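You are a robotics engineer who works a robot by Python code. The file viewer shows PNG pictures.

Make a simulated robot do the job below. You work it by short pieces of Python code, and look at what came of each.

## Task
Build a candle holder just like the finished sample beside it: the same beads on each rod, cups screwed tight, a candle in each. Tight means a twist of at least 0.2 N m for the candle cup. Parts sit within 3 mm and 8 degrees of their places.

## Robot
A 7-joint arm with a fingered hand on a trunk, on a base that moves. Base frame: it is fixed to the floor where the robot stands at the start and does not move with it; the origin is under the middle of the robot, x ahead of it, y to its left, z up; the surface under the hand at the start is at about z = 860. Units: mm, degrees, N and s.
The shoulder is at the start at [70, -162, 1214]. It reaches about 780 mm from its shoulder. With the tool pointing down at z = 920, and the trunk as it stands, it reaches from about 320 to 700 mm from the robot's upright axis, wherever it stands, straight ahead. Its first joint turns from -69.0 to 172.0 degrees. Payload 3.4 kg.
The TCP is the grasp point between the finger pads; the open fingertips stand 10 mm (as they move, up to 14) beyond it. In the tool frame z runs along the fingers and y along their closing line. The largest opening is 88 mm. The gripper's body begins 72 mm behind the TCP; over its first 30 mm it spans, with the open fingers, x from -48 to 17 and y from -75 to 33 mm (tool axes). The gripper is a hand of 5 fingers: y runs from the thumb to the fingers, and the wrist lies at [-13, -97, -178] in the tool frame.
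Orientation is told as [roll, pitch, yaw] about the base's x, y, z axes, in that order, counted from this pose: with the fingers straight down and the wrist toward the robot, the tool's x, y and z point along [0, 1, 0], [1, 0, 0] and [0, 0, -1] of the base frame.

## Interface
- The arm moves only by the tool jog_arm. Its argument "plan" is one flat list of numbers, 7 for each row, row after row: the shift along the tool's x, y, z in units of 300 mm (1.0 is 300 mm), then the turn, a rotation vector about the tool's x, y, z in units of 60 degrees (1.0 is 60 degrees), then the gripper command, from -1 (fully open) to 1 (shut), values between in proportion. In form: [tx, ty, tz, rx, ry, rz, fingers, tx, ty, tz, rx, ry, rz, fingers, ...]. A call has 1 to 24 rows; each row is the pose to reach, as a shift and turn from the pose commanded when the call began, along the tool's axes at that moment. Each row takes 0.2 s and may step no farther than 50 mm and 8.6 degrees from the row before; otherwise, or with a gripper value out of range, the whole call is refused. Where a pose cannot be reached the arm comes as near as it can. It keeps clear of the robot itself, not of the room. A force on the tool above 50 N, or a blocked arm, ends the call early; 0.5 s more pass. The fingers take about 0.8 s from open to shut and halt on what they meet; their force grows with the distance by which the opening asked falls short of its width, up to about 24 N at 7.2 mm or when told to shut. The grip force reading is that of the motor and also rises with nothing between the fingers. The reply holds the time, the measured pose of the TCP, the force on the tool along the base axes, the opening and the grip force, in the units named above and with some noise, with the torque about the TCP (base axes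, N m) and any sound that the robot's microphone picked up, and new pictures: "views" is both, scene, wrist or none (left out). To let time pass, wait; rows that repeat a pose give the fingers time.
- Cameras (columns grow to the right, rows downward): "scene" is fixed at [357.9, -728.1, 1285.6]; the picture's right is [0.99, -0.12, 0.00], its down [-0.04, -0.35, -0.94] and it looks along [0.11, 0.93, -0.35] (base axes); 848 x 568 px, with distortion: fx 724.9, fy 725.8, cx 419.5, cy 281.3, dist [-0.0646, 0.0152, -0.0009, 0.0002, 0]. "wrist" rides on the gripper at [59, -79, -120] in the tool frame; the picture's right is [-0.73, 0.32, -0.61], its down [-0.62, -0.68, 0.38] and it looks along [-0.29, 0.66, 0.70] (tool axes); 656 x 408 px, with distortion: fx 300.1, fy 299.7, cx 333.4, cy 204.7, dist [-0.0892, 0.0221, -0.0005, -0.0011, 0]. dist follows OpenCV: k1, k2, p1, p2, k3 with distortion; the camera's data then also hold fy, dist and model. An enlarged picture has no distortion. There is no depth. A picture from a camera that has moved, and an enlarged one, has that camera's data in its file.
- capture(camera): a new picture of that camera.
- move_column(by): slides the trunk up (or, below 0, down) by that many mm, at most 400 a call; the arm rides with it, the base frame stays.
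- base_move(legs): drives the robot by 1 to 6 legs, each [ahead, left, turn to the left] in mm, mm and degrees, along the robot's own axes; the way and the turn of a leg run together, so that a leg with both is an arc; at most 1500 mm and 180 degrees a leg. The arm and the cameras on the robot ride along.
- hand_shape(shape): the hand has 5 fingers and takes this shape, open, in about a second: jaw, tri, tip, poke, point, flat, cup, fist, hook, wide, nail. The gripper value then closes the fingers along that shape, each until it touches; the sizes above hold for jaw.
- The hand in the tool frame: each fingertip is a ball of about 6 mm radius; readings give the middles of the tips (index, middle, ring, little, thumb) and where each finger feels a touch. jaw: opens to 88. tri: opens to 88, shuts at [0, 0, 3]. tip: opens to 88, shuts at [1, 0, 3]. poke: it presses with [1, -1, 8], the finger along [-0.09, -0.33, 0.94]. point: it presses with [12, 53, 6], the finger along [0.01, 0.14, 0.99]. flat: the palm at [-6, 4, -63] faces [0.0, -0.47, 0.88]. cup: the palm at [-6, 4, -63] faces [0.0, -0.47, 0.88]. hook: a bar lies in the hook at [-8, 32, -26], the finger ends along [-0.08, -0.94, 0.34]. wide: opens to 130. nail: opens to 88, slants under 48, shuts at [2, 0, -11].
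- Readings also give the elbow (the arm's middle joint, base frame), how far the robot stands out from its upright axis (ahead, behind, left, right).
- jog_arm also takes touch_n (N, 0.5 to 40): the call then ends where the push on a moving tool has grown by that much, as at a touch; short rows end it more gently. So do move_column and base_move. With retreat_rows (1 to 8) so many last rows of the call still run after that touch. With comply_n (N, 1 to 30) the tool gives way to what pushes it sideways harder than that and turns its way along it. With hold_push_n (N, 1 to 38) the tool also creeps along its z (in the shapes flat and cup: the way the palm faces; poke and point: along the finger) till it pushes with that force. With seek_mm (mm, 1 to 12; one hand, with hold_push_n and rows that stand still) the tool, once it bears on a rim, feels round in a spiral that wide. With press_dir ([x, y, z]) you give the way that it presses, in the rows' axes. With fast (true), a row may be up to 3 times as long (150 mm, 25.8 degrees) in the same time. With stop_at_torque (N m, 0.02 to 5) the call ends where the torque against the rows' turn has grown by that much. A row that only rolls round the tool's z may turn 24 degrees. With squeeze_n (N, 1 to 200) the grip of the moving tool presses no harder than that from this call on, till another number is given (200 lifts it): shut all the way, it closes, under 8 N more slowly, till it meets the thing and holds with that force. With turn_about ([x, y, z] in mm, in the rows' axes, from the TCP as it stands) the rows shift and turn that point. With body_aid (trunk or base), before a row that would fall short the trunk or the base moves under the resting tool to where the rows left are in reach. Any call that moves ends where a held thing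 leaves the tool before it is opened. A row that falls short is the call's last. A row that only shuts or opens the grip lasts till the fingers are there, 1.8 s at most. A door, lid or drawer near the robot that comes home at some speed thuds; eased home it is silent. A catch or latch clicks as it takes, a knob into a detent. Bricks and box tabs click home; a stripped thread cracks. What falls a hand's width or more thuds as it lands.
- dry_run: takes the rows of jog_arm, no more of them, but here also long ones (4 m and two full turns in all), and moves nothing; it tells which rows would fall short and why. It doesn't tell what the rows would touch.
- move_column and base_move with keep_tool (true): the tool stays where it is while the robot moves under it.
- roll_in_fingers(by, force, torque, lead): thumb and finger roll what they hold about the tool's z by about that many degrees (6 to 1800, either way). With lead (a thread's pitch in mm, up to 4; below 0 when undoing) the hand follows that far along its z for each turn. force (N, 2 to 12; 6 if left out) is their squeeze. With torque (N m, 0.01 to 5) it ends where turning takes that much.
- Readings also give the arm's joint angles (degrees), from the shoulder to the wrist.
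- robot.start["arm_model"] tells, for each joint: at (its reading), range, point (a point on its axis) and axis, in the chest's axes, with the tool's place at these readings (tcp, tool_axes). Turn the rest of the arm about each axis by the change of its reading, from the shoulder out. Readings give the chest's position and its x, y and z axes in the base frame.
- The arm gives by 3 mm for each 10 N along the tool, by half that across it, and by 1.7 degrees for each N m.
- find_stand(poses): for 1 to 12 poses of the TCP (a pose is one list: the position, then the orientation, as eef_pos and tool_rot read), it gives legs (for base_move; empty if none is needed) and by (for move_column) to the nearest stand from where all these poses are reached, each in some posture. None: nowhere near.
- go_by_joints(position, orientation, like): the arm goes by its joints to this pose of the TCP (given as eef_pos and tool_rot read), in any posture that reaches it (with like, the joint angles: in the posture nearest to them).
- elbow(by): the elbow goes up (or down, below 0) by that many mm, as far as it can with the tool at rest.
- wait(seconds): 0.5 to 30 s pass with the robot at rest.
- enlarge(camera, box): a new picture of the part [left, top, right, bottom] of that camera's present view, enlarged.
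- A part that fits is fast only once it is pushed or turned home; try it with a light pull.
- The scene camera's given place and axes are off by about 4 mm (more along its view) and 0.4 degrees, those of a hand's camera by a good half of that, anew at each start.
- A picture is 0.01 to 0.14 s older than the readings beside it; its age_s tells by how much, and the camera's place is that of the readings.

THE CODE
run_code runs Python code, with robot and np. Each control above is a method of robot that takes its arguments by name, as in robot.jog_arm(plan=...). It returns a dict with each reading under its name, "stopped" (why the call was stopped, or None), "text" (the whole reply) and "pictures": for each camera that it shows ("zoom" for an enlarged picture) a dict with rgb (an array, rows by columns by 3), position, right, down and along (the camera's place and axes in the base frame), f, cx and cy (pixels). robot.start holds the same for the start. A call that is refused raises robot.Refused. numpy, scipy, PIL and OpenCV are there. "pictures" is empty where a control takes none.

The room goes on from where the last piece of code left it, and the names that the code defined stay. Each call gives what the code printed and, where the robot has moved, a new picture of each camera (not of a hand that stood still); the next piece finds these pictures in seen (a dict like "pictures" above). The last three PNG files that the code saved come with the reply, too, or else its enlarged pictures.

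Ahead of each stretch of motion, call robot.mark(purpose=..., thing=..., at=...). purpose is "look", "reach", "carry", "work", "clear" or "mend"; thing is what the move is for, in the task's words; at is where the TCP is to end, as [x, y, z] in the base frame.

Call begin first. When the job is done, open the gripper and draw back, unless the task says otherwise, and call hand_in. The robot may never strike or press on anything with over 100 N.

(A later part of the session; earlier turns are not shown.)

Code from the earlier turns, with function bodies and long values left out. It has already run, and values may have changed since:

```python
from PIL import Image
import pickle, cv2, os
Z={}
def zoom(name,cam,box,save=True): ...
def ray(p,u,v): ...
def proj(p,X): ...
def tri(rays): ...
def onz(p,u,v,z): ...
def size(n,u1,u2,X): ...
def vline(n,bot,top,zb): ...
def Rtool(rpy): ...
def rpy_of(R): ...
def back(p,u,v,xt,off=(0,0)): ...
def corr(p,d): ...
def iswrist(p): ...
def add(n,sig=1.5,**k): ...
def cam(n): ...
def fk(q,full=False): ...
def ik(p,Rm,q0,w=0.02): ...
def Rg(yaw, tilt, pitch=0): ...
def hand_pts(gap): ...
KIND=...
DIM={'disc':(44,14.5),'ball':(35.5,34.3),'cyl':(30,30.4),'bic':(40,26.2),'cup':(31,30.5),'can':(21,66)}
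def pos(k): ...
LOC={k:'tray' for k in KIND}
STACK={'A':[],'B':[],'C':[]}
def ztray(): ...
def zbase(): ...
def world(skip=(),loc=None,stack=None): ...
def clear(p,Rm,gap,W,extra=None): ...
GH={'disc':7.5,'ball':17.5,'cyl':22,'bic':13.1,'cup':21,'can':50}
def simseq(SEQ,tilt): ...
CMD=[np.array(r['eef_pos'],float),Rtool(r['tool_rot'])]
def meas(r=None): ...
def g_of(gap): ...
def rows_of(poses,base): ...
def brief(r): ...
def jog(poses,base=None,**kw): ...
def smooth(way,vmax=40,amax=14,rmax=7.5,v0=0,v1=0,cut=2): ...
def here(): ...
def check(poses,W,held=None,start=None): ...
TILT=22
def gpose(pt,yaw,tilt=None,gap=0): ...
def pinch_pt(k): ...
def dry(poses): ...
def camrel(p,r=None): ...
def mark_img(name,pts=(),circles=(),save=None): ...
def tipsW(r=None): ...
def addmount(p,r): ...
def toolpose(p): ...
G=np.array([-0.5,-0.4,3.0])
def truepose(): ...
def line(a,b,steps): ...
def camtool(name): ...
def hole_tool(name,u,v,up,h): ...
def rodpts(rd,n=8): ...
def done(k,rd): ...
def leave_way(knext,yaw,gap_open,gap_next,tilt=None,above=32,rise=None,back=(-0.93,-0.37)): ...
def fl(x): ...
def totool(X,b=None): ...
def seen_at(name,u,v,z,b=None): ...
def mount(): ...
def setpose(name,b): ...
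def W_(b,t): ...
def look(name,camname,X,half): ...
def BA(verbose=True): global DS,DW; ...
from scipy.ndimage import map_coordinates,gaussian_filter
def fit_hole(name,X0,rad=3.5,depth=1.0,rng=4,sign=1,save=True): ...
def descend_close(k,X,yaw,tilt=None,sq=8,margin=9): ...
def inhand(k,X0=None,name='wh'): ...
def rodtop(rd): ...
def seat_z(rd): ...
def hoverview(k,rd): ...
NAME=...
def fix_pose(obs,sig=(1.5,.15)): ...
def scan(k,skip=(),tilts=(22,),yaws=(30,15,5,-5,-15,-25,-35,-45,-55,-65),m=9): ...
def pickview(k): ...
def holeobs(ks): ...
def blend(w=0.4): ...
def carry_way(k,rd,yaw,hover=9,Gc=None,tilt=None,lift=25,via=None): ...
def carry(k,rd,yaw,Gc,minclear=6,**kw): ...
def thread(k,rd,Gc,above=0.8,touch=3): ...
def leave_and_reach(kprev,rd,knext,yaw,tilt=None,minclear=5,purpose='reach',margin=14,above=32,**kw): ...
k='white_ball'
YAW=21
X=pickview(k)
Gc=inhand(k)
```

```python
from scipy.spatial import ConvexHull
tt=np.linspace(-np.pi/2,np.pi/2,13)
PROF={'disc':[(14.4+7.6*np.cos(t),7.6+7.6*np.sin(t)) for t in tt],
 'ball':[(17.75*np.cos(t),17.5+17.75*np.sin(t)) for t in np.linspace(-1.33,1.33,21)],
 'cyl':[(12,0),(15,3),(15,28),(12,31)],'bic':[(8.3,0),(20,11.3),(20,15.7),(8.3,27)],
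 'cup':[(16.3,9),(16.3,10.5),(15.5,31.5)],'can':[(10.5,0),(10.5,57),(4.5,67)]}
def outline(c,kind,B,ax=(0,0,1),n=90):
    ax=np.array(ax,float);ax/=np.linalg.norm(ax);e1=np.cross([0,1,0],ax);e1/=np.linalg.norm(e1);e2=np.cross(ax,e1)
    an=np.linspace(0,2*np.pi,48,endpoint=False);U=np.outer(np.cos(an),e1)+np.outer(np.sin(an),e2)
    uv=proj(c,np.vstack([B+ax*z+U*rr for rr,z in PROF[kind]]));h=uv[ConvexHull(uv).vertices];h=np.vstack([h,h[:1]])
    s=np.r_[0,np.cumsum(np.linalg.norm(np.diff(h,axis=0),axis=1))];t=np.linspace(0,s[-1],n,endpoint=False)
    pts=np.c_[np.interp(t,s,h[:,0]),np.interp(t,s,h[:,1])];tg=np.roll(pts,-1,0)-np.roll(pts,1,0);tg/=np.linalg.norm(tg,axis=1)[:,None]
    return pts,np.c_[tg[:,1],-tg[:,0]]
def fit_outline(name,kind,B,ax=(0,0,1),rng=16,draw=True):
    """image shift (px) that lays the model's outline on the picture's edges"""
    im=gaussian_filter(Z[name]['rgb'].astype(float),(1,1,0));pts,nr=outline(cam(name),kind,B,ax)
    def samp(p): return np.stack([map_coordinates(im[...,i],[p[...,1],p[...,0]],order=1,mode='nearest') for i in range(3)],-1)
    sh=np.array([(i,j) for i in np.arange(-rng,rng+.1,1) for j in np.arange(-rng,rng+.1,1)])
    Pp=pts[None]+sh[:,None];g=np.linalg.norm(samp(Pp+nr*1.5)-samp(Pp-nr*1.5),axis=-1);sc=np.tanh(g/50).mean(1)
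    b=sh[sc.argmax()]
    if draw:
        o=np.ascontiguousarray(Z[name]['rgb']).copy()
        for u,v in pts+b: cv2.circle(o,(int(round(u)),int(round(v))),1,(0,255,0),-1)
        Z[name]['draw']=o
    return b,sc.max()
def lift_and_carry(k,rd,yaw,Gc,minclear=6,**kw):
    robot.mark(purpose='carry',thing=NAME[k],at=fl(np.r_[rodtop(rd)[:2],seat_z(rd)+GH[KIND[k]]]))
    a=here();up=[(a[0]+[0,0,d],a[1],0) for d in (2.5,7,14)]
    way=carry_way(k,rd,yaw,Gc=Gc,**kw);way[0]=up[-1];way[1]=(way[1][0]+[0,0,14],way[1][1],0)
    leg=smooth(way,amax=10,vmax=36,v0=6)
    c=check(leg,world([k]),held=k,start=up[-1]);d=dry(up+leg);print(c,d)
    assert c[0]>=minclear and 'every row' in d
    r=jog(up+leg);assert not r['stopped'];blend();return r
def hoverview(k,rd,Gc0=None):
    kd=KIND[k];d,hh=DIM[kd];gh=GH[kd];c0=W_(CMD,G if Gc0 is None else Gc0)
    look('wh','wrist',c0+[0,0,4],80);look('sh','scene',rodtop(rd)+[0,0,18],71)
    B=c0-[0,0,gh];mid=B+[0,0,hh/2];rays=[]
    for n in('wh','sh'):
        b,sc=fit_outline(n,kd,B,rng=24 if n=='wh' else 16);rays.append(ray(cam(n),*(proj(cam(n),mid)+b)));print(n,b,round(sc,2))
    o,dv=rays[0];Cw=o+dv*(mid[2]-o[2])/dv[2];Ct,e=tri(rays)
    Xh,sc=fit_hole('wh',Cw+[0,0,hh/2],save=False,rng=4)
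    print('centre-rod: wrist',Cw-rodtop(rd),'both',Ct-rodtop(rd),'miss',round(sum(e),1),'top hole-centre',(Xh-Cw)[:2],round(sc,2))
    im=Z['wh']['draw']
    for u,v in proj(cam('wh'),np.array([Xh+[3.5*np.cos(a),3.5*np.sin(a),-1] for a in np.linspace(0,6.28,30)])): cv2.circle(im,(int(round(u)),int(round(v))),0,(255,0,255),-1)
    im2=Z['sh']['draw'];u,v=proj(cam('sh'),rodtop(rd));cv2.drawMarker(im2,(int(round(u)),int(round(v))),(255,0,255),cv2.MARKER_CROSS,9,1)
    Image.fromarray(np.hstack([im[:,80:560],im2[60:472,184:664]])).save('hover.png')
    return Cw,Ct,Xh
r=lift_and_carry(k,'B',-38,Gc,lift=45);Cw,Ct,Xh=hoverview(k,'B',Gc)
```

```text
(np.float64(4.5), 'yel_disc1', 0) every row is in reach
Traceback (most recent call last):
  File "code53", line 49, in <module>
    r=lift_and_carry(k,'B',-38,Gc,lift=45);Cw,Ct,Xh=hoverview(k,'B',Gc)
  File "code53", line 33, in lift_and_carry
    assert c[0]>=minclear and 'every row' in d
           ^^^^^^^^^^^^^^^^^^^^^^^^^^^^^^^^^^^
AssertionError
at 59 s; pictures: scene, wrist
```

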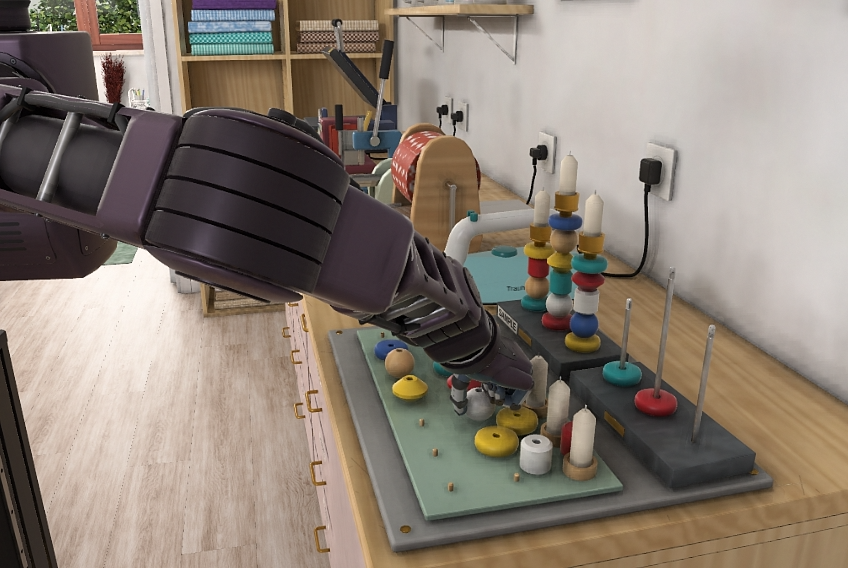

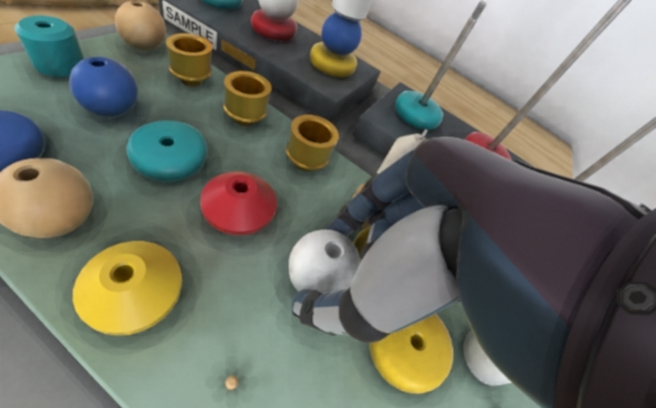

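```python
def lift_and_carry(k,rd,yaw,Gc,minclear=6,**kw):
    robot.mark(purpose='carry',thing=NAME[k],at=fl(np.r_[rodtop(rd)[:2],seat_z(rd)+GH[KIND[k]]]))
    a=here();up=[(a[0]+[0,0,d],a[1],0) for d in (2.5,7,14)]
    way=carry_way(k,rd,yaw,Gc=Gc,**kw);way[0]=up[-1];way[1]=(way[1][0]+[0,0,14],way[1][1],0)
    leg=smooth(way,amax=10,vmax=36,v0=6)
    c0=check(leg[:2],world([k]),held=k,start=up[-1]);c=check(leg[2:],world([k]),held=k,start=leg[1]);d=dry(up+leg);print(c0,c,d)
    assert c[0]>=minclear and c0[0]>=min(minclear,3) and 'every row' in d
    r=jog(up+leg);assert not r['stopped'];blend();return r
r=lift_and_carry(k,'B',-38,Gc,lift=45);Cw,Ct,Xh=hoverview(k,'B',Gc)
```

```text
(np.float64(4.5), 'yel_disc1', 0) (np.float64(9.0), 'rodB', 10) every row is in reach
t 62.9 pos [689.5, -88.1, 1083.8] rot [21.8, 0.0, -38.0] F [0.6, 0.2, 0.0] T [0.03, 0.02, 0.01] gap 31.0 grip 6.3  
  | touch: [[1.1, 17.1, 2.7], -, -, -, [-0.3, -17.8, 2.5]]
  | joints allow a turn about the tool's z of: [40.0, -50.0]
  tips [0.1, 20.7, 2.4] [0.9, -20.7, 2.4] q [103.6, 22.1, -107.6, 69.9, -112.9, 62.8, -77.6]
  meas-cmd [ 0.5  0.3 -1. ] [-0.2  0.1  0. ]
  readings-cmd [ 0.5 -0.  -0.6]
wh [ 6. -6.] 0.58
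sh [ 3. -2.] 0.52
centre-rod: wrist [ 0.8 -1.  26.3] both [ 0.5 -0.7 26.9] miss 0.3 top hole-centre [-0.8  0.1] 0.9
at 63 s; pictures: scene, wrist, hover.png
```

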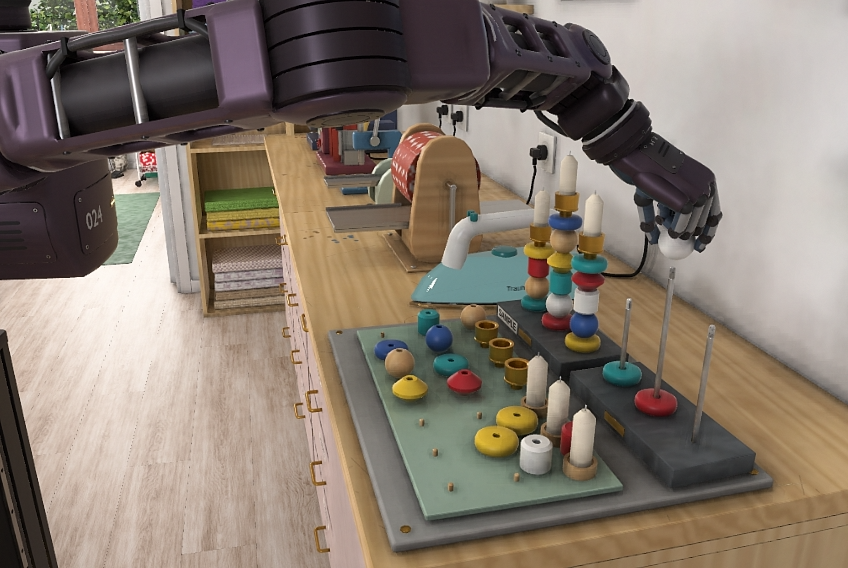

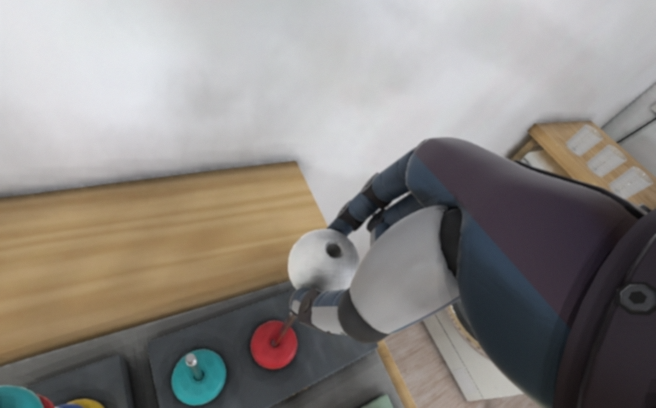

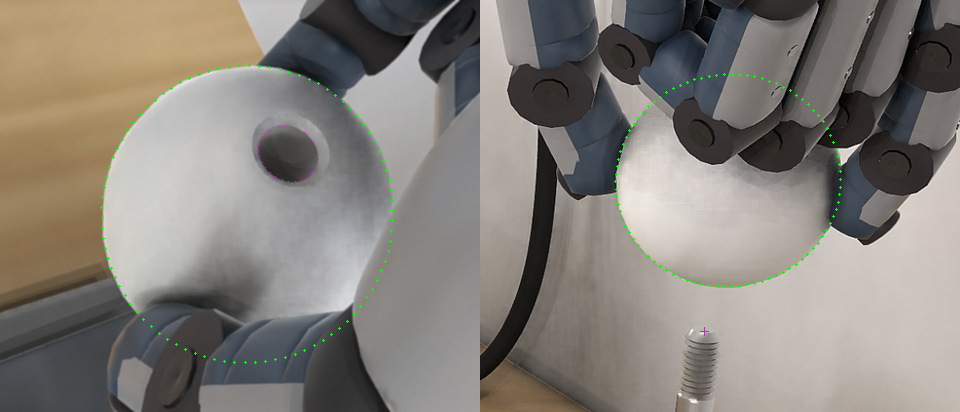

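```python
def aim(k,Cw,Ct,Xh,wt=0.5):
    kd=KIND[k];hh=DIM[kd][1];C=Cw*(1-wt)+Ct*wt;t=np.r_[(Xh-Cw)[:2],0]
    if np.linalg.norm(t)>3: t*=0
    return totool(C-0.4*t+[0,0,GH[kd]-hh/2])
Gc=aim(k,Cw,Ct,Xh);print(Gc)
r=thread(k,'B',Gc)
```

```text
[-0.8  1.2  2.5]
clear (np.float64(16.0), 'rodC', 0) (np.float64(5.2), 'rodB') every row is in reach
t 69.6 pos [687.6, -86.3, 930.3] rot [21.8, 0.0, -38.0] F [0.1, 0.1, -0.1] T [0.01, -0.02, -0.02] gap 31.8 grip 6.2  
  | touch: [[1.1, 17.6, 3.0], -, -, -, [0.1, -16.1, 1.7]]
  | joints allow a turn about the tool's z of: [40.0, -100.0]
  tips [-0.5, 22.5, 3.2] [0.9, -20.7, 2.4] q [88.6, 19.2, -113.8, 65.4, -126.6, 51.1, -65.3]
  meas-cmd [-0.6  1.2 -2.3] [-0.2  0.1  0. ]
underside over seat 0.7999999997595069
at 70 s; pictures: scene, wrist
```

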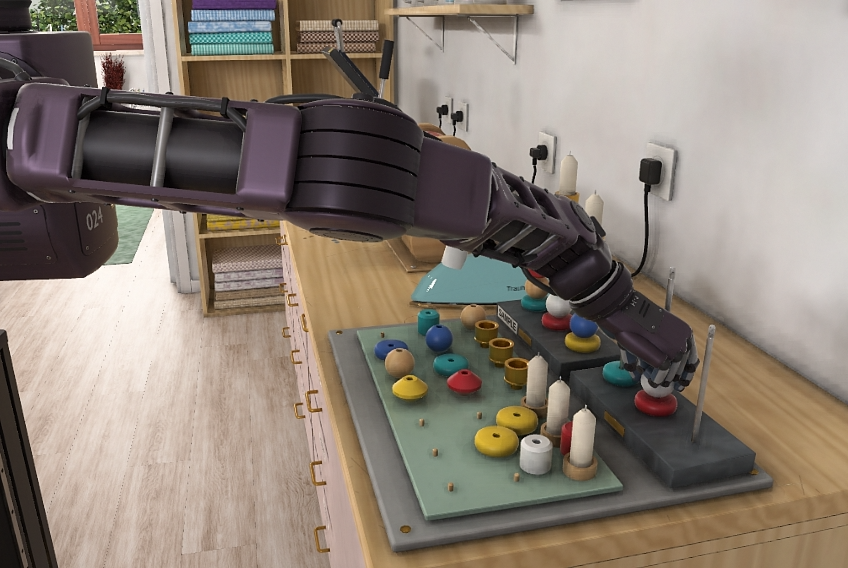

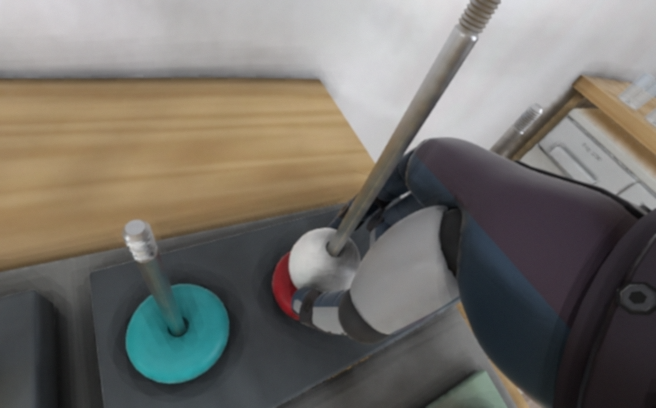

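```python
r=leave_and_reach('white_ball','B','yel_disc1',-82,purpose='mend',margin=11,minclear=4.5)
k='yel_disc1';YAW=-82;X=pickview(k)
```

```text
(np.float64(5.2), 'rodB', 0) (np.float64(6.1), 'can2', 7) every row is in reach
t 71.0 pos [687.8, -86.1, 930.5] rot [21.8, 0.0, -38.0] F [-0.1, 1.3, 0.1] T [0.0, -0.02, 0.0] gap 47.1 grip 0.0  
  | mean force: [-0.03, 0.37, -0.44]
  | joints allow a turn about the tool's z of: [40.0, -100.0]
  tips [1.0, 30.1, 2.8] [0.3, -30.3, 2.1] q [88.6, 19.2, -113.8, 65.3, -126.6, 51.1, -65.4]
  meas-cmd [-0.4  1.4 -2.1] [-0.2  0.1  0. ]
t 73.9 pos [539.6, -82.7, 923.6] rot [22.1, 0.0, -81.9] F [-0.1, -0.9, 0.4] T [0.0, 0.03, 0.01] gap 53.1 grip 0.0  
  | joints allow a turn about the tool's z of: [210.0, -70.0]
  tips [0.2, 32.1, 2.9] [0.2, -34.3, 2.1] q [104.5, 5.3, -137.7, 94.4, -105.0, 77.2, 1.6]
  meas-cmd [ 0.2  0.1 -0.2] [ 0.  -0.1  0.1]
  readings-cmd [0.6 0.4 0.1]
seen-model [-1.1  0.2  0. ] 0.9
at 74 s; pictures: scene, wrist, wp.png
```

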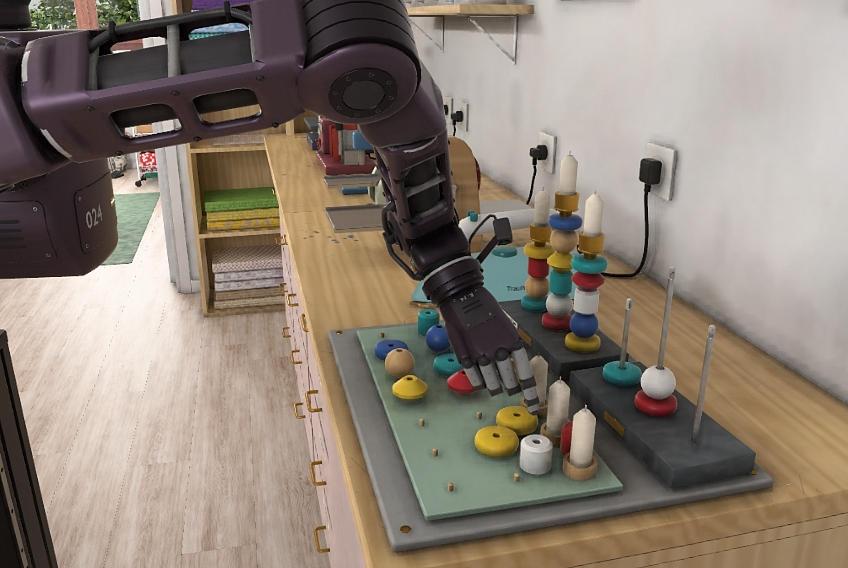

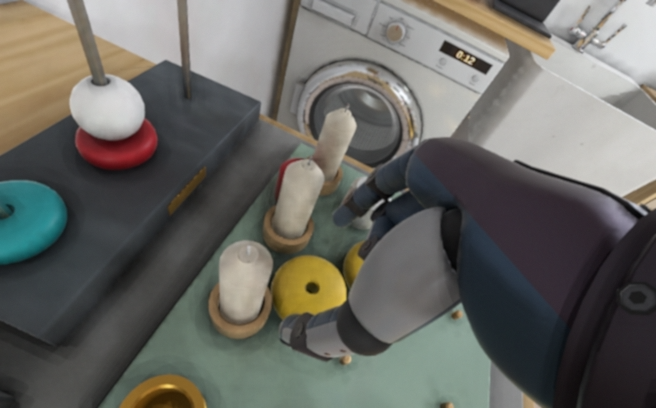

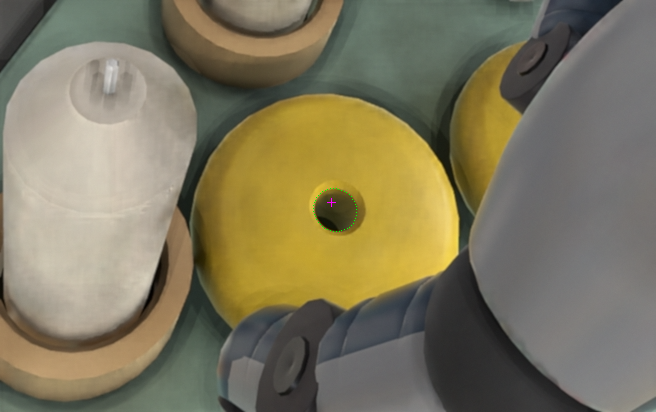

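```python
r=descend_close(k,X,YAW,sq=6,margin=8)
Gc=inhand(k)
look('sp','scene',CMD[0],71);mark_img('sp',[W_(CMD,r['fingertips'][0])],[(W_(CMD,Gc),22)])
```

```text
clear (np.float64(4.4), 'yel_disc2', 3)
t 76.5 pos [537.7, -82.0, 891.8] rot [22.1, 0.0, -81.8] F [-0.8, -0.2, 0.6] T [-0.01, 0.02, -0.02] gap 36.8 grip 6.4  
  | touch: [[-0.2, 21.3, 3.0], -, -, -, [-0.2, -21.3, 2.4]]
  | joints allow a turn about the tool's z of: [330.0, -70.0]
  tips [-0.7, 23.4, 2.8] [0.3, -25.8, 1.7] q [100.1, 4.1, -139.1, 91.9, -107.7, 76.1, 3.6]
  meas-cmd [-0.6  0.6  0. ] [ 0.  -0.1  0.2]
in hand [ 0.6 -0.9  3.5] score 0.83
at 76 s; pictures: scene, wrist, wh.png, sp.png
```

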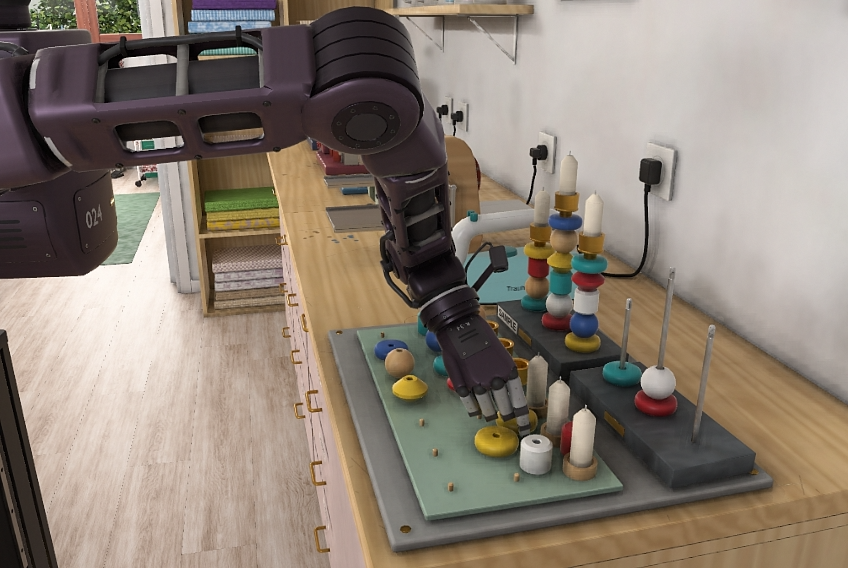

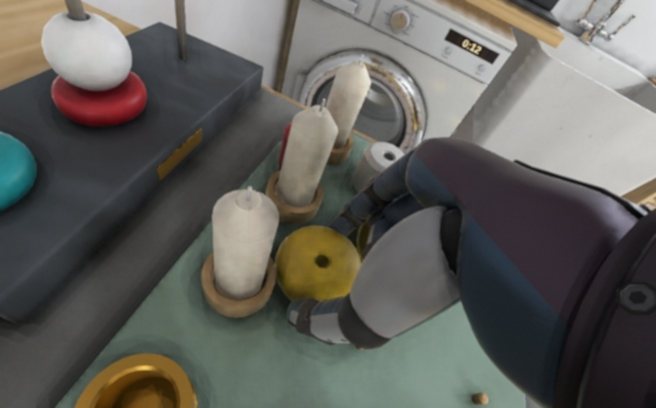

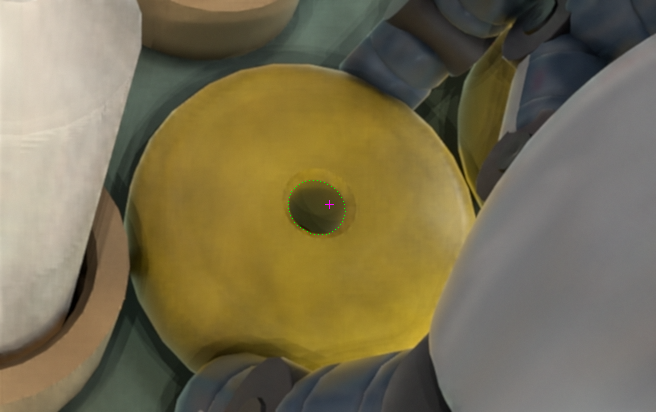

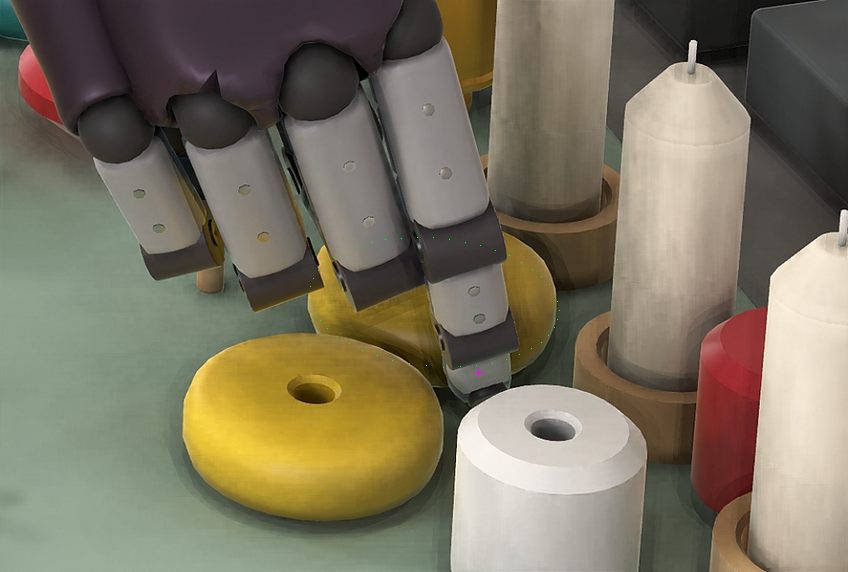

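```python
def run_carry(k,rd,way,minclear=5,up=(2.5,7,14),updir=(0,0,1),purpose='carry'):
    robot.mark(purpose=purpose,thing=NAME[k],at=fl(np.r_[rodtop(rd)[:2],seat_z(rd)+GH[KIND[k]]]))
    a=here();ups=[(a[0]+np.array(updir)*d,a[1],0) for d in up];way=[ups[-1]]+way
    leg=smooth(way,amax=10,vmax=36,v0=6)
    c0=check(leg[:2],world([k]),held=k,start=ups[-1]);c=check(leg[2:],world([k]),held=k,start=leg[1]);d=dry(ups+leg);print(c0,c,d)
    assert c[0]>=minclear and c0[0]>=min(minclear,3) and 'every row' in d
    r=jog(ups+leg);assert not r['stopped'];blend();return r
def gp(pt,yaw,Gc,tilt=None,gap=0):
    Rm=Rg(yaw,TILT if tilt is None else tilt);return (np.array(pt,float)-Rm@Gc,Rm,gap)
c0=W_(CMD,Gc);e=rodtop('C')+[0,0,GH['disc']+9]
way=[gp(c0+[-5,0,75],-82,Gc),gp(c0+[5,-5,125],-70,Gc),gp(e+[-50,5,14],-33,Gc),gp(e+[0,0,12],-30,Gc),gp(e,-30,Gc)]
r=run_carry(k,'C',way,updir=(-.05,0,1));Cw,Ct,Xh=hoverview(k,'C',Gc)
```

```text
(np.float64(3.3), 'yel_disc2', 0) (np.float64(9.0), 'rodC', 10) every row is in reach
t 80.1 pos [701.8, -159.7, 1042.4] rot [21.9, 0.2, -30.1] F [-0.4, -0.3, -0.5] T [0.02, -0.01, -0.02] gap 36.0 grip 6.0  
  | touch: [[-1.1, 20.6, 4.1], -, -, -, [-1.3, -20.8, 2.2]]
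  | joints allow a turn about the tool's z of: [50.0, -30.0]
  tips [-0.7, 23.4, 2.8] [0.3, -25.8, 1.7] q [104.6, 28.6, -120.8, 67.2, -103.2, 43.4, -91.3]
  meas-cmd [ 1.3 -0.8  0.6] [ 0.   0.2 -0.1]
  readings-cmd [-0.2 -0.7  0.1]
wh [2. 0.] 0.49
sh [5. 4.] 0.43
centre-rod: wrist [-0.1 -0.5 16.6] both [ 0.3 -0.8 16.1] miss 0.4 top hole-centre [-0.2  0.3] 0.94
at 80 s; pictures: scene, wrist, hover.png
```

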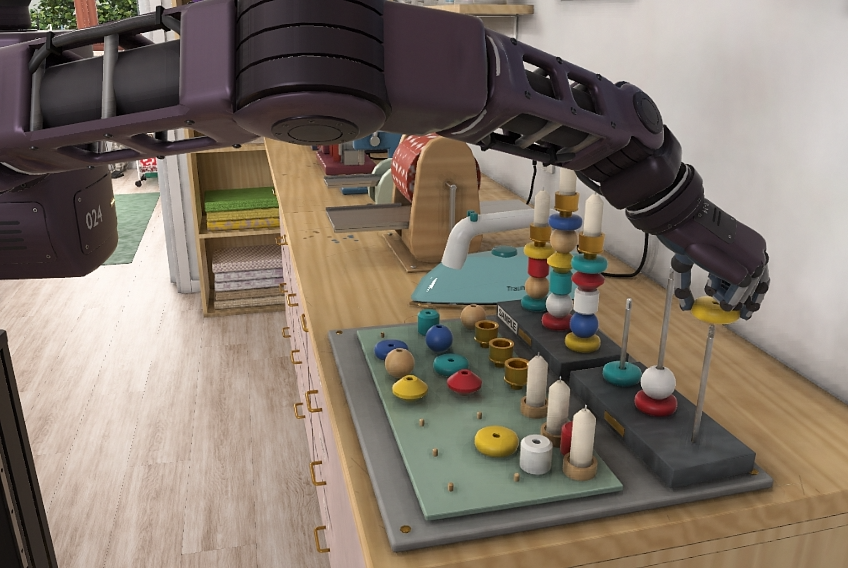

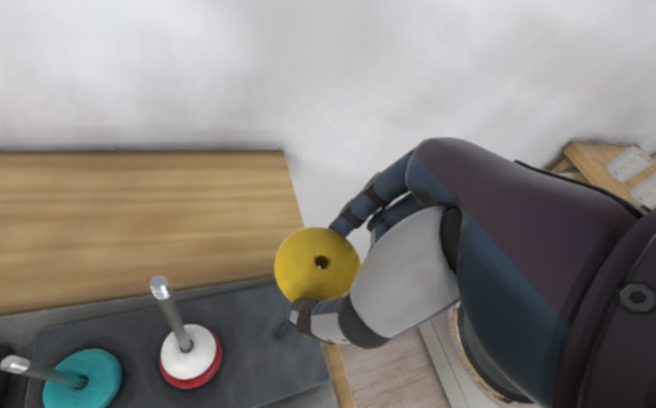

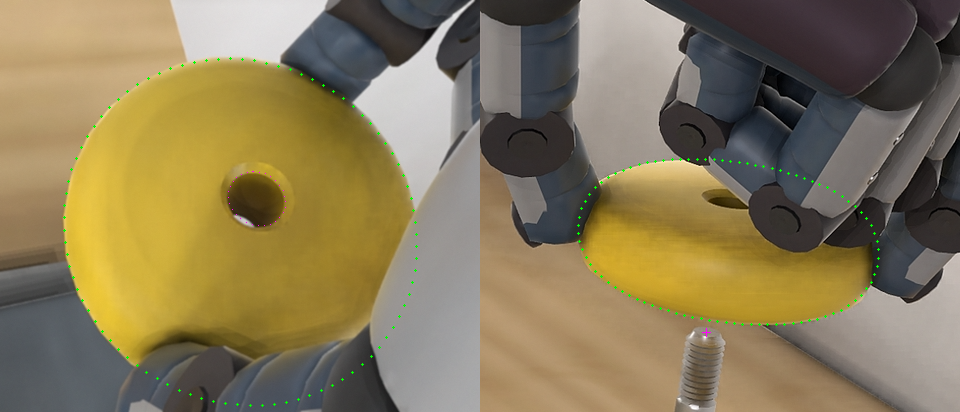

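```python
Gc=aim(k,Cw,Ct,Xh);r=thread(k,'C',Gc);assert not r['stopped'] and r['finger_gap']>30
scan('wood1',yaws=(15,5,-5,-15,-25,-35,-45))
r=leave_and_reach(k,'C','wood1',-8,above=38)
k='wood1';YAW=-8;X=pickview(k)
```

```text
clear (np.float64(29.0), 'red_disc', 0) (np.float64(7.0), 'rodC') every row is in reach
t 85.9 pos [701.0, -157.8, 909.5] rot [21.9, 0.3, -30.1] F [-0.8, -1.0, 0.2] T [0.03, 0.0, -0.01] gap 36.2 grip 6.6  
  | touch: [[-0.7, 20.2, 2.2], -, -, -, [0.2, -21.7, 3.8]]
  | joints allow a turn about the tool's z of: [40.0, -70.0]
  tips [-0.7, 23.4, 2.8] [0.3, -25.8, 1.7] q [88.9, 24.7, -122.7, 58.9, -116.2, 32.6, -80.9]
  meas-cmd [0.7 0.5 0.6] [ 0.1  0.3 -0.1]
underside over seat 0.7999999732527385
wood1 22 15:5.1yel_bic 5:4.8yel_bic -5:3.9yel_bic -15:2.9yel_bic -25:2.8yel_bic -35:2.8yel_bic -45:3.2yel_bic
(np.float64(7.0), 'rodC', 0) (np.float64(12.8), 'rodC', 0) every row is in reach
t 87.3 pos [701.2, -157.6, 909.6] rot [21.9, 0.2, -30.1] F [-0.4, 0.0, 0.4] T [-0.03, 0.0, 0.01] gap 56.4 grip 0.1  
  | mean force: [-0.25, -0.27, 0.1]
  | joints allow a turn about the tool's z of: [40.0, -70.0]
  tips [-0.7, 34.2, 2.9] [-0.3, -35.0, 1.5] q [88.9, 24.7, -122.7, 58.9, -116.2, 32.6, -80.8]
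  meas-cmd [0.9 0.7 0.7] [ 0.   0.2 -0.1]
t 90.8 pos [426.4, 44.9, 941.0] rot [22.1, 0.0, -8.2] F [-1.3, 1.1, 0.4] T [0.02, 0.0, -0.01] gap 49.9 grip 0.1  
  | joints allow a turn about the tool's z of: [360.0, -20.0]
  tips [0.7, 30.9, 2.8] [-0.7, -31.8, 2.6] q [91.8, 21.8, -117.8, 127.2, -150.4, 73.5, -40.7]
  meas-cmd [-1.1 -0.7  2.1] [ 0.1 -0.  -0.2]
  readings-cmd [-1.5 -1.1  2.2]
seen-model [0.3 0.5 0. ] 0.93
at 91 s; pictures: scene, wrist, wp.png
```

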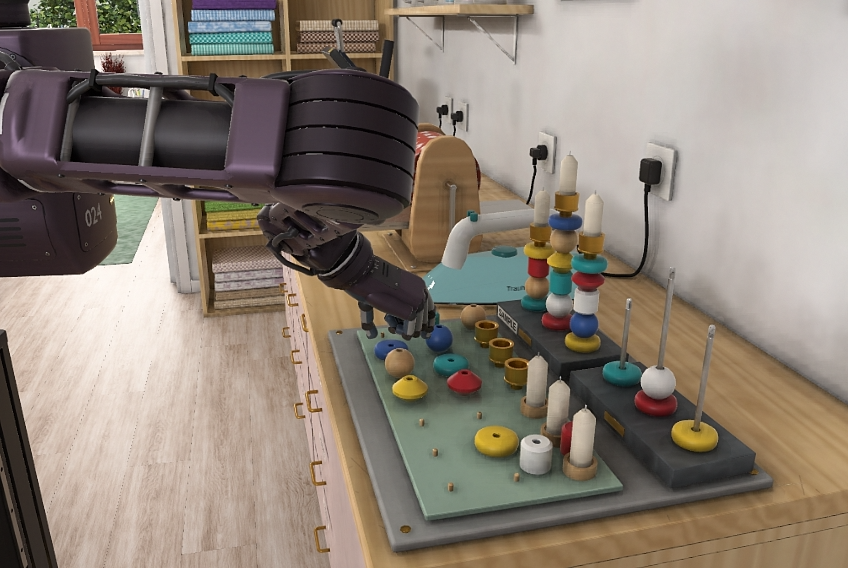

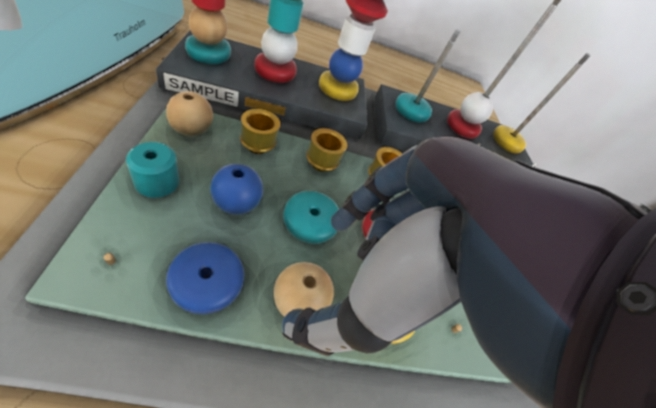

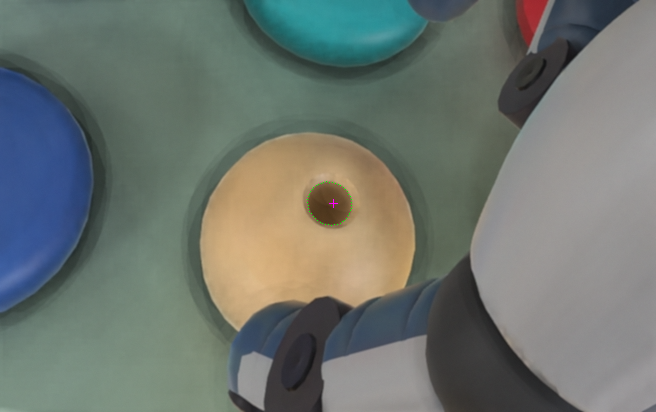

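```python
def gripped(r,k):
    t=r.get('touch');ok=t is not None and r['grip_force']>4 and abs(r['finger_gap']-(DIM[KIND[k]][0]-6))<4.5
    print('touch',t);return ok
r=descend_close(k,X,YAW,sq=6);assert gripped(r,k)
Gc=inhand(k)
r=lift_and_carry(k,'A',-37,Gc,via=rodtop('A')+[-48,-14,GH['ball']+23]);Cw,Ct,Xh=hoverview(k,'A',Gc)
```

```text
clear (np.float64(3.7), 'yel_bic', 3)
t 93.1 pos [428.0, 46.7, 901.6] rot [22.1, 0.0, -8.2] F [-0.8, -0.2, 0.1] T [-0.03, 0.01, 0.02] gap 31.5 grip 5.7  
  | touch: [[-1.1, 16.8, 2.5], -, -, -, [0.5, -19.2, 2.7]]
  | joints allow a turn about the tool's z of: [360.0, -10.0]
  tips [0.4, 19.4, 2.8] [0.7, -23.1, 2.1] q [86.1, 20.7, -120.3, 123.0, -156.7, 72.3, -39.7]
  meas-cmd [0.2 0.6 0.7] [ 0.1 -0.  -0.2]
touch [[-1.1, 16.8, 2.5], None, None, None, [0.5, -19.2, 2.7]]
in hand [-1.1 -0.6  2.8] score 0.84
(np.float64(18.8), 'blue_disc', 0) (np.float64(9.0), 'rodA', 9) every row is in reach
t 96.5 pos [679.0, -20.3, 1023.4] rot [21.9, 0.0, -37.1] F [-0.7, -0.6, -1.0] T [0.01, -0.02, -0.02] gap 30.6 grip 6.1  
  | touch: [[-1.4, 16.8, 2.8], -, -, -, [-0.1, -18.4, 3.6]]
  | joints allow a turn about the tool's z of: [40.0, -110.0]
  tips [0.4, 19.4, 2.8] [0.7, -23.1, 2.1] q [99.0, 12.8, -112.5, 68.5, -117.3, 60.3, -66.2]
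  meas-cmd [ 0.7 -0.6 -1.6] [-0.1  0.1 -0.1]
  readings-cmd [ 0.9 -1.  -1.7]
wh [ 2. -6.] 0.53
sh [ 5. -2.] 0.35
centre-rod: wrist [ 1.1 -0.9 25.8] both [ 1.  -0.8 26.3] miss 0.2 top hole-centre [-0.9  0.5] 0.94
at 96 s; pictures: scene, wrist, wh.png, hover.png
```

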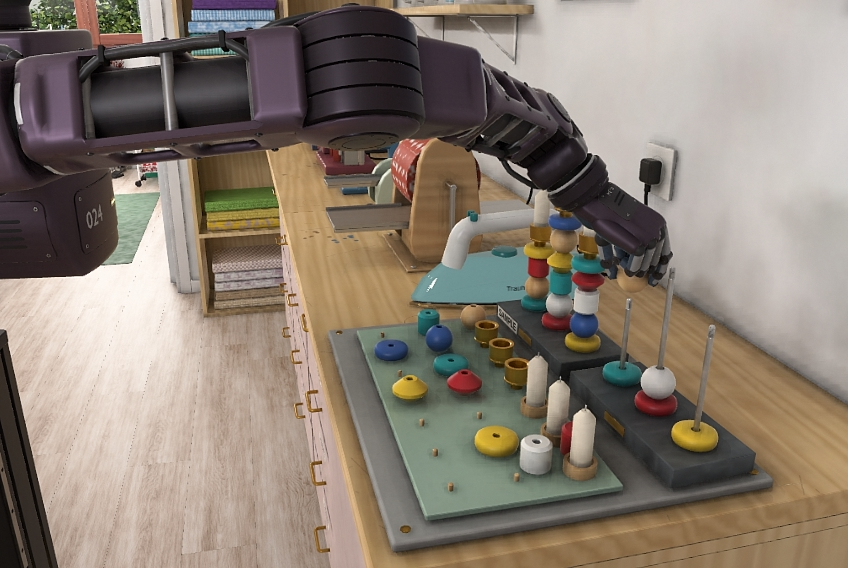

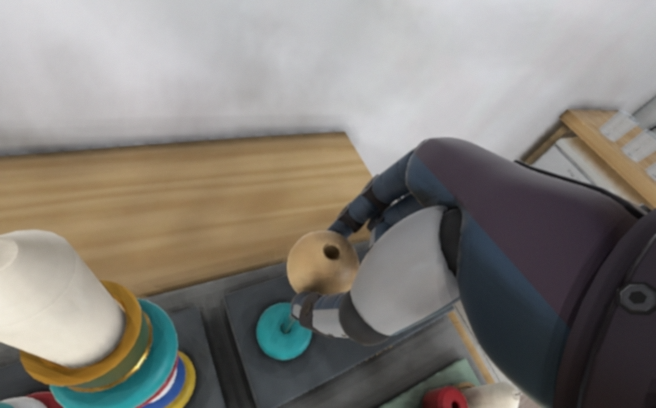

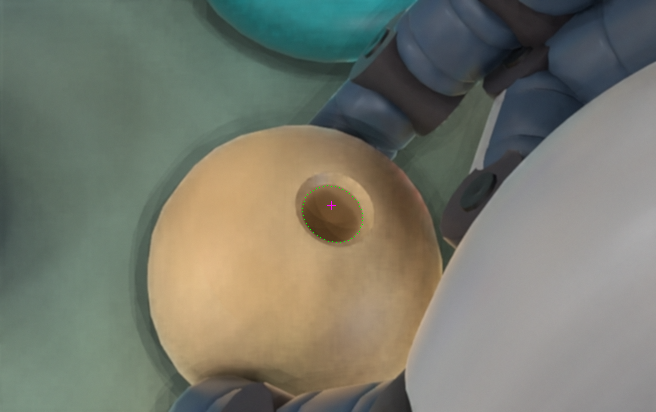

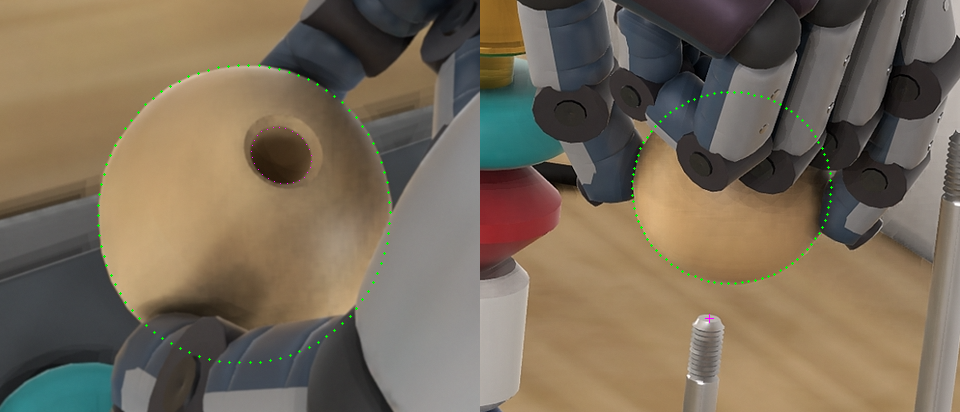

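```python
def aim(k,Cw,Ct,Xh,wt=0.5):
    kd=KIND[k];hh=DIM[kd][1];C=Cw*(1-wt)+Ct*wt;t=np.r_[(Xh-Cw)[:2],0]
    if np.linalg.norm(t)>3: t*=0
    return totool(C-0.1*t+[0,0,GH[kd]-hh/2])
Gc=aim(k,Cw,Ct,Xh);r=thread(k,'A',Gc);assert not r['stopped'] and r['finger_gap']>25
r=leave_and_reach(k,'A','blue_ball',-30,above=38,minclear=4.5)
k='blue_ball';YAW=-30;X=pickview(k)
```

```text
clear (np.float64(7.6), 'white_ball', 0) (np.float64(5.4), 'rodA') every row is in reach
t 100.7 pos [678.8, -18.7, 931.4] rot [21.9, -0.1, -37.1] F [0.0, 0.3, 0.0] T [0.02, -0.01, 0.04] gap 30.8 grip 6.4  
  | touch: [[-0.9, 16.5, 3.2], -, -, -, [-0.2, -16.7, 2.6]]
  | joints allow a turn about the tool's z of: [40.0, -110.0]
  tips [0.1, 21.3, 2.3] [-1.6, -22.3, 2.8] q [89.1, 10.3, -115.8, 63.6, -125.8, 54.2, -59.9]
  meas-cmd [ 1.3  0.6 -1.3] [-0.1 -0.  -0.1]
underside over seat 0.7999976710802912
(np.float64(5.4), 'rodA', 0) (np.float64(10.1), 'wood1', 0) every row is in reach
t 102.0 pos [678.7, -18.7, 931.7] rot [21.9, -0.1, -37.1] F [-0.3, 0.0, -0.7] T [0.01, 0.0, -0.03] gap 46.3 grip 0.1  
  | mean force: [0.03, -0.16, -0.07]
  | joints allow a turn about the tool's z of: [40.0, -110.0]
  tips [-0.1, 29.6, 2.7] [0.0, -29.7, 2.0] q [89.1, 10.3, -115.8, 63.6, -125.9, 54.2, -59.9]
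  meas-cmd [ 1.2  0.6 -1. ] [-0.1 -0.  -0.1]
t 105.2 pos [484.9, 112.0, 938.6] rot [22.0, 0.0, -29.9] F [0.9, 1.0, 0.2] T [0.0, 0.02, 0.04] gap 47.6 grip 0.1  
  | joints allow a turn about the tool's z of: [360.0, -40.0]
  tips [-0.1, 29.6, 2.7] [-0.1, -30.3, 1.6] q [97.6, -1.4, -120.8, 102.6, -130.9, 76.2, -23.9]
  meas-cmd [ 0.7  1.3 -0.2] [-0.  -0.   0.1]
  readings-cmd [ 1.   1.  -0.4]
seen-model [-0.4 -1.6  0. ] 0.97
at 105 s; pictures: scene, wrist, wp.png
```

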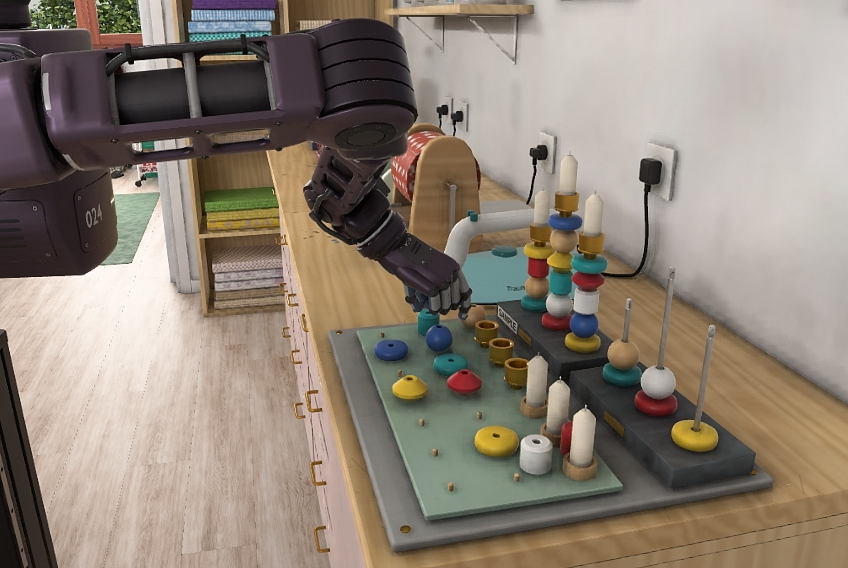

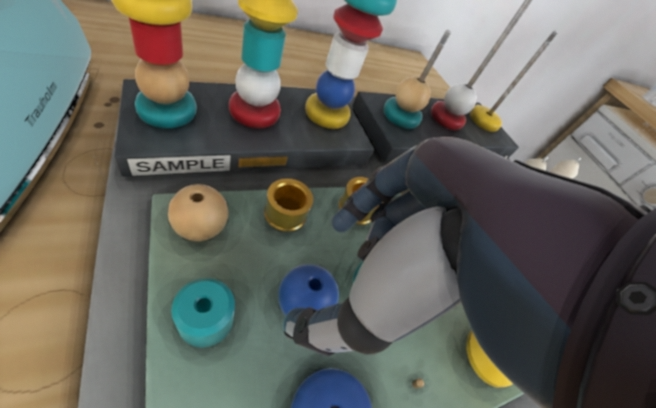

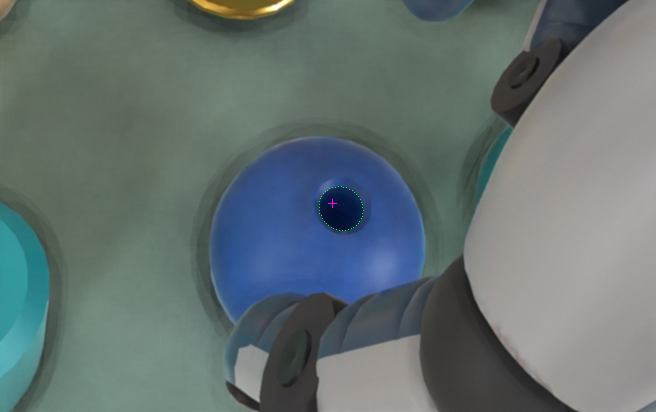

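```python
r=descend_close(k,X,YAW,sq=6);assert gripped(r,k)
Gc=inhand(k)
r=lift_and_carry(k,'C',-30,Gc,via=rodtop('C')+[-55,12,GH['ball']+23]);Cw,Ct,Xh=hoverview(k,'C',Gc)
```

```text
clear (np.float64(13.9), 'blue_disc', 3)
t 107.9 pos [485.1, 109.2, 898.3] rot [22.0, 0.1, -29.9] F [-1.2, 0.2, 0.1] T [0.01, -0.01, -0.04] gap 30.7 grip 6.3  
  | touch: [[0.1, 16.3, 2.8], -, -, -, [0.7, -16.0, 2.3]]
  | joints allow a turn about the tool's z of: [360.0, -30.0]
  tips [-0.3, 19.8, 3.6] [0.3, -22.1, 2.4] q [91.5, -1.6, -122.9, 99.7, -136.4, 75.8, -22.9]
  meas-cmd [ 1.3  0.1 -2.5] [0.1 0.1 0.1]
touch [[0.1, 16.3, 2.8], None, None, None, [0.7, -16.0, 2.3]]
in hand [0.6 1.3 3.5] score 0.94
(np.float64(16.5), 'teal_disc1', 0) (np.float64(9.0), 'rodC', 12) every row is in reach
t 112.5 pos [698.3, -157.1, 1051.5] rot [22.0, 0.1, -29.9] F [0.5, -0.5, 0.4] T [0.01, 0.02, -0.04] gap 30.9 grip 5.7  
  | touch: [[0.7, 16.5, 3.2], -, -, -, [-0.2, -16.6, 1.4]]
  | joints allow a turn about the tool's z of: [50.0, -30.0]
  tips [-0.3, 19.8, 3.6] [0.3, -22.1, 2.4] q [107.7, 28.4, -123.8, 68.8, -100.9, 42.6, -90.7]
  meas-cmd [-0.3  0.6  0.6] [0.1 0.1 0.1]
  readings-cmd [-0.3  0.6  0.6]
wh [ 3. -2.] 0.54
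sh [-16. -16.] 0.29
centre-rod: wrist [ 0.1 -0.2 26.7] both [-1.9  1.1 29.5] miss 1.5 top hole-centre [-0.2  0.3] 0.99
at 113 s; pictures: scene, wrist, wh.png, hover.png
```

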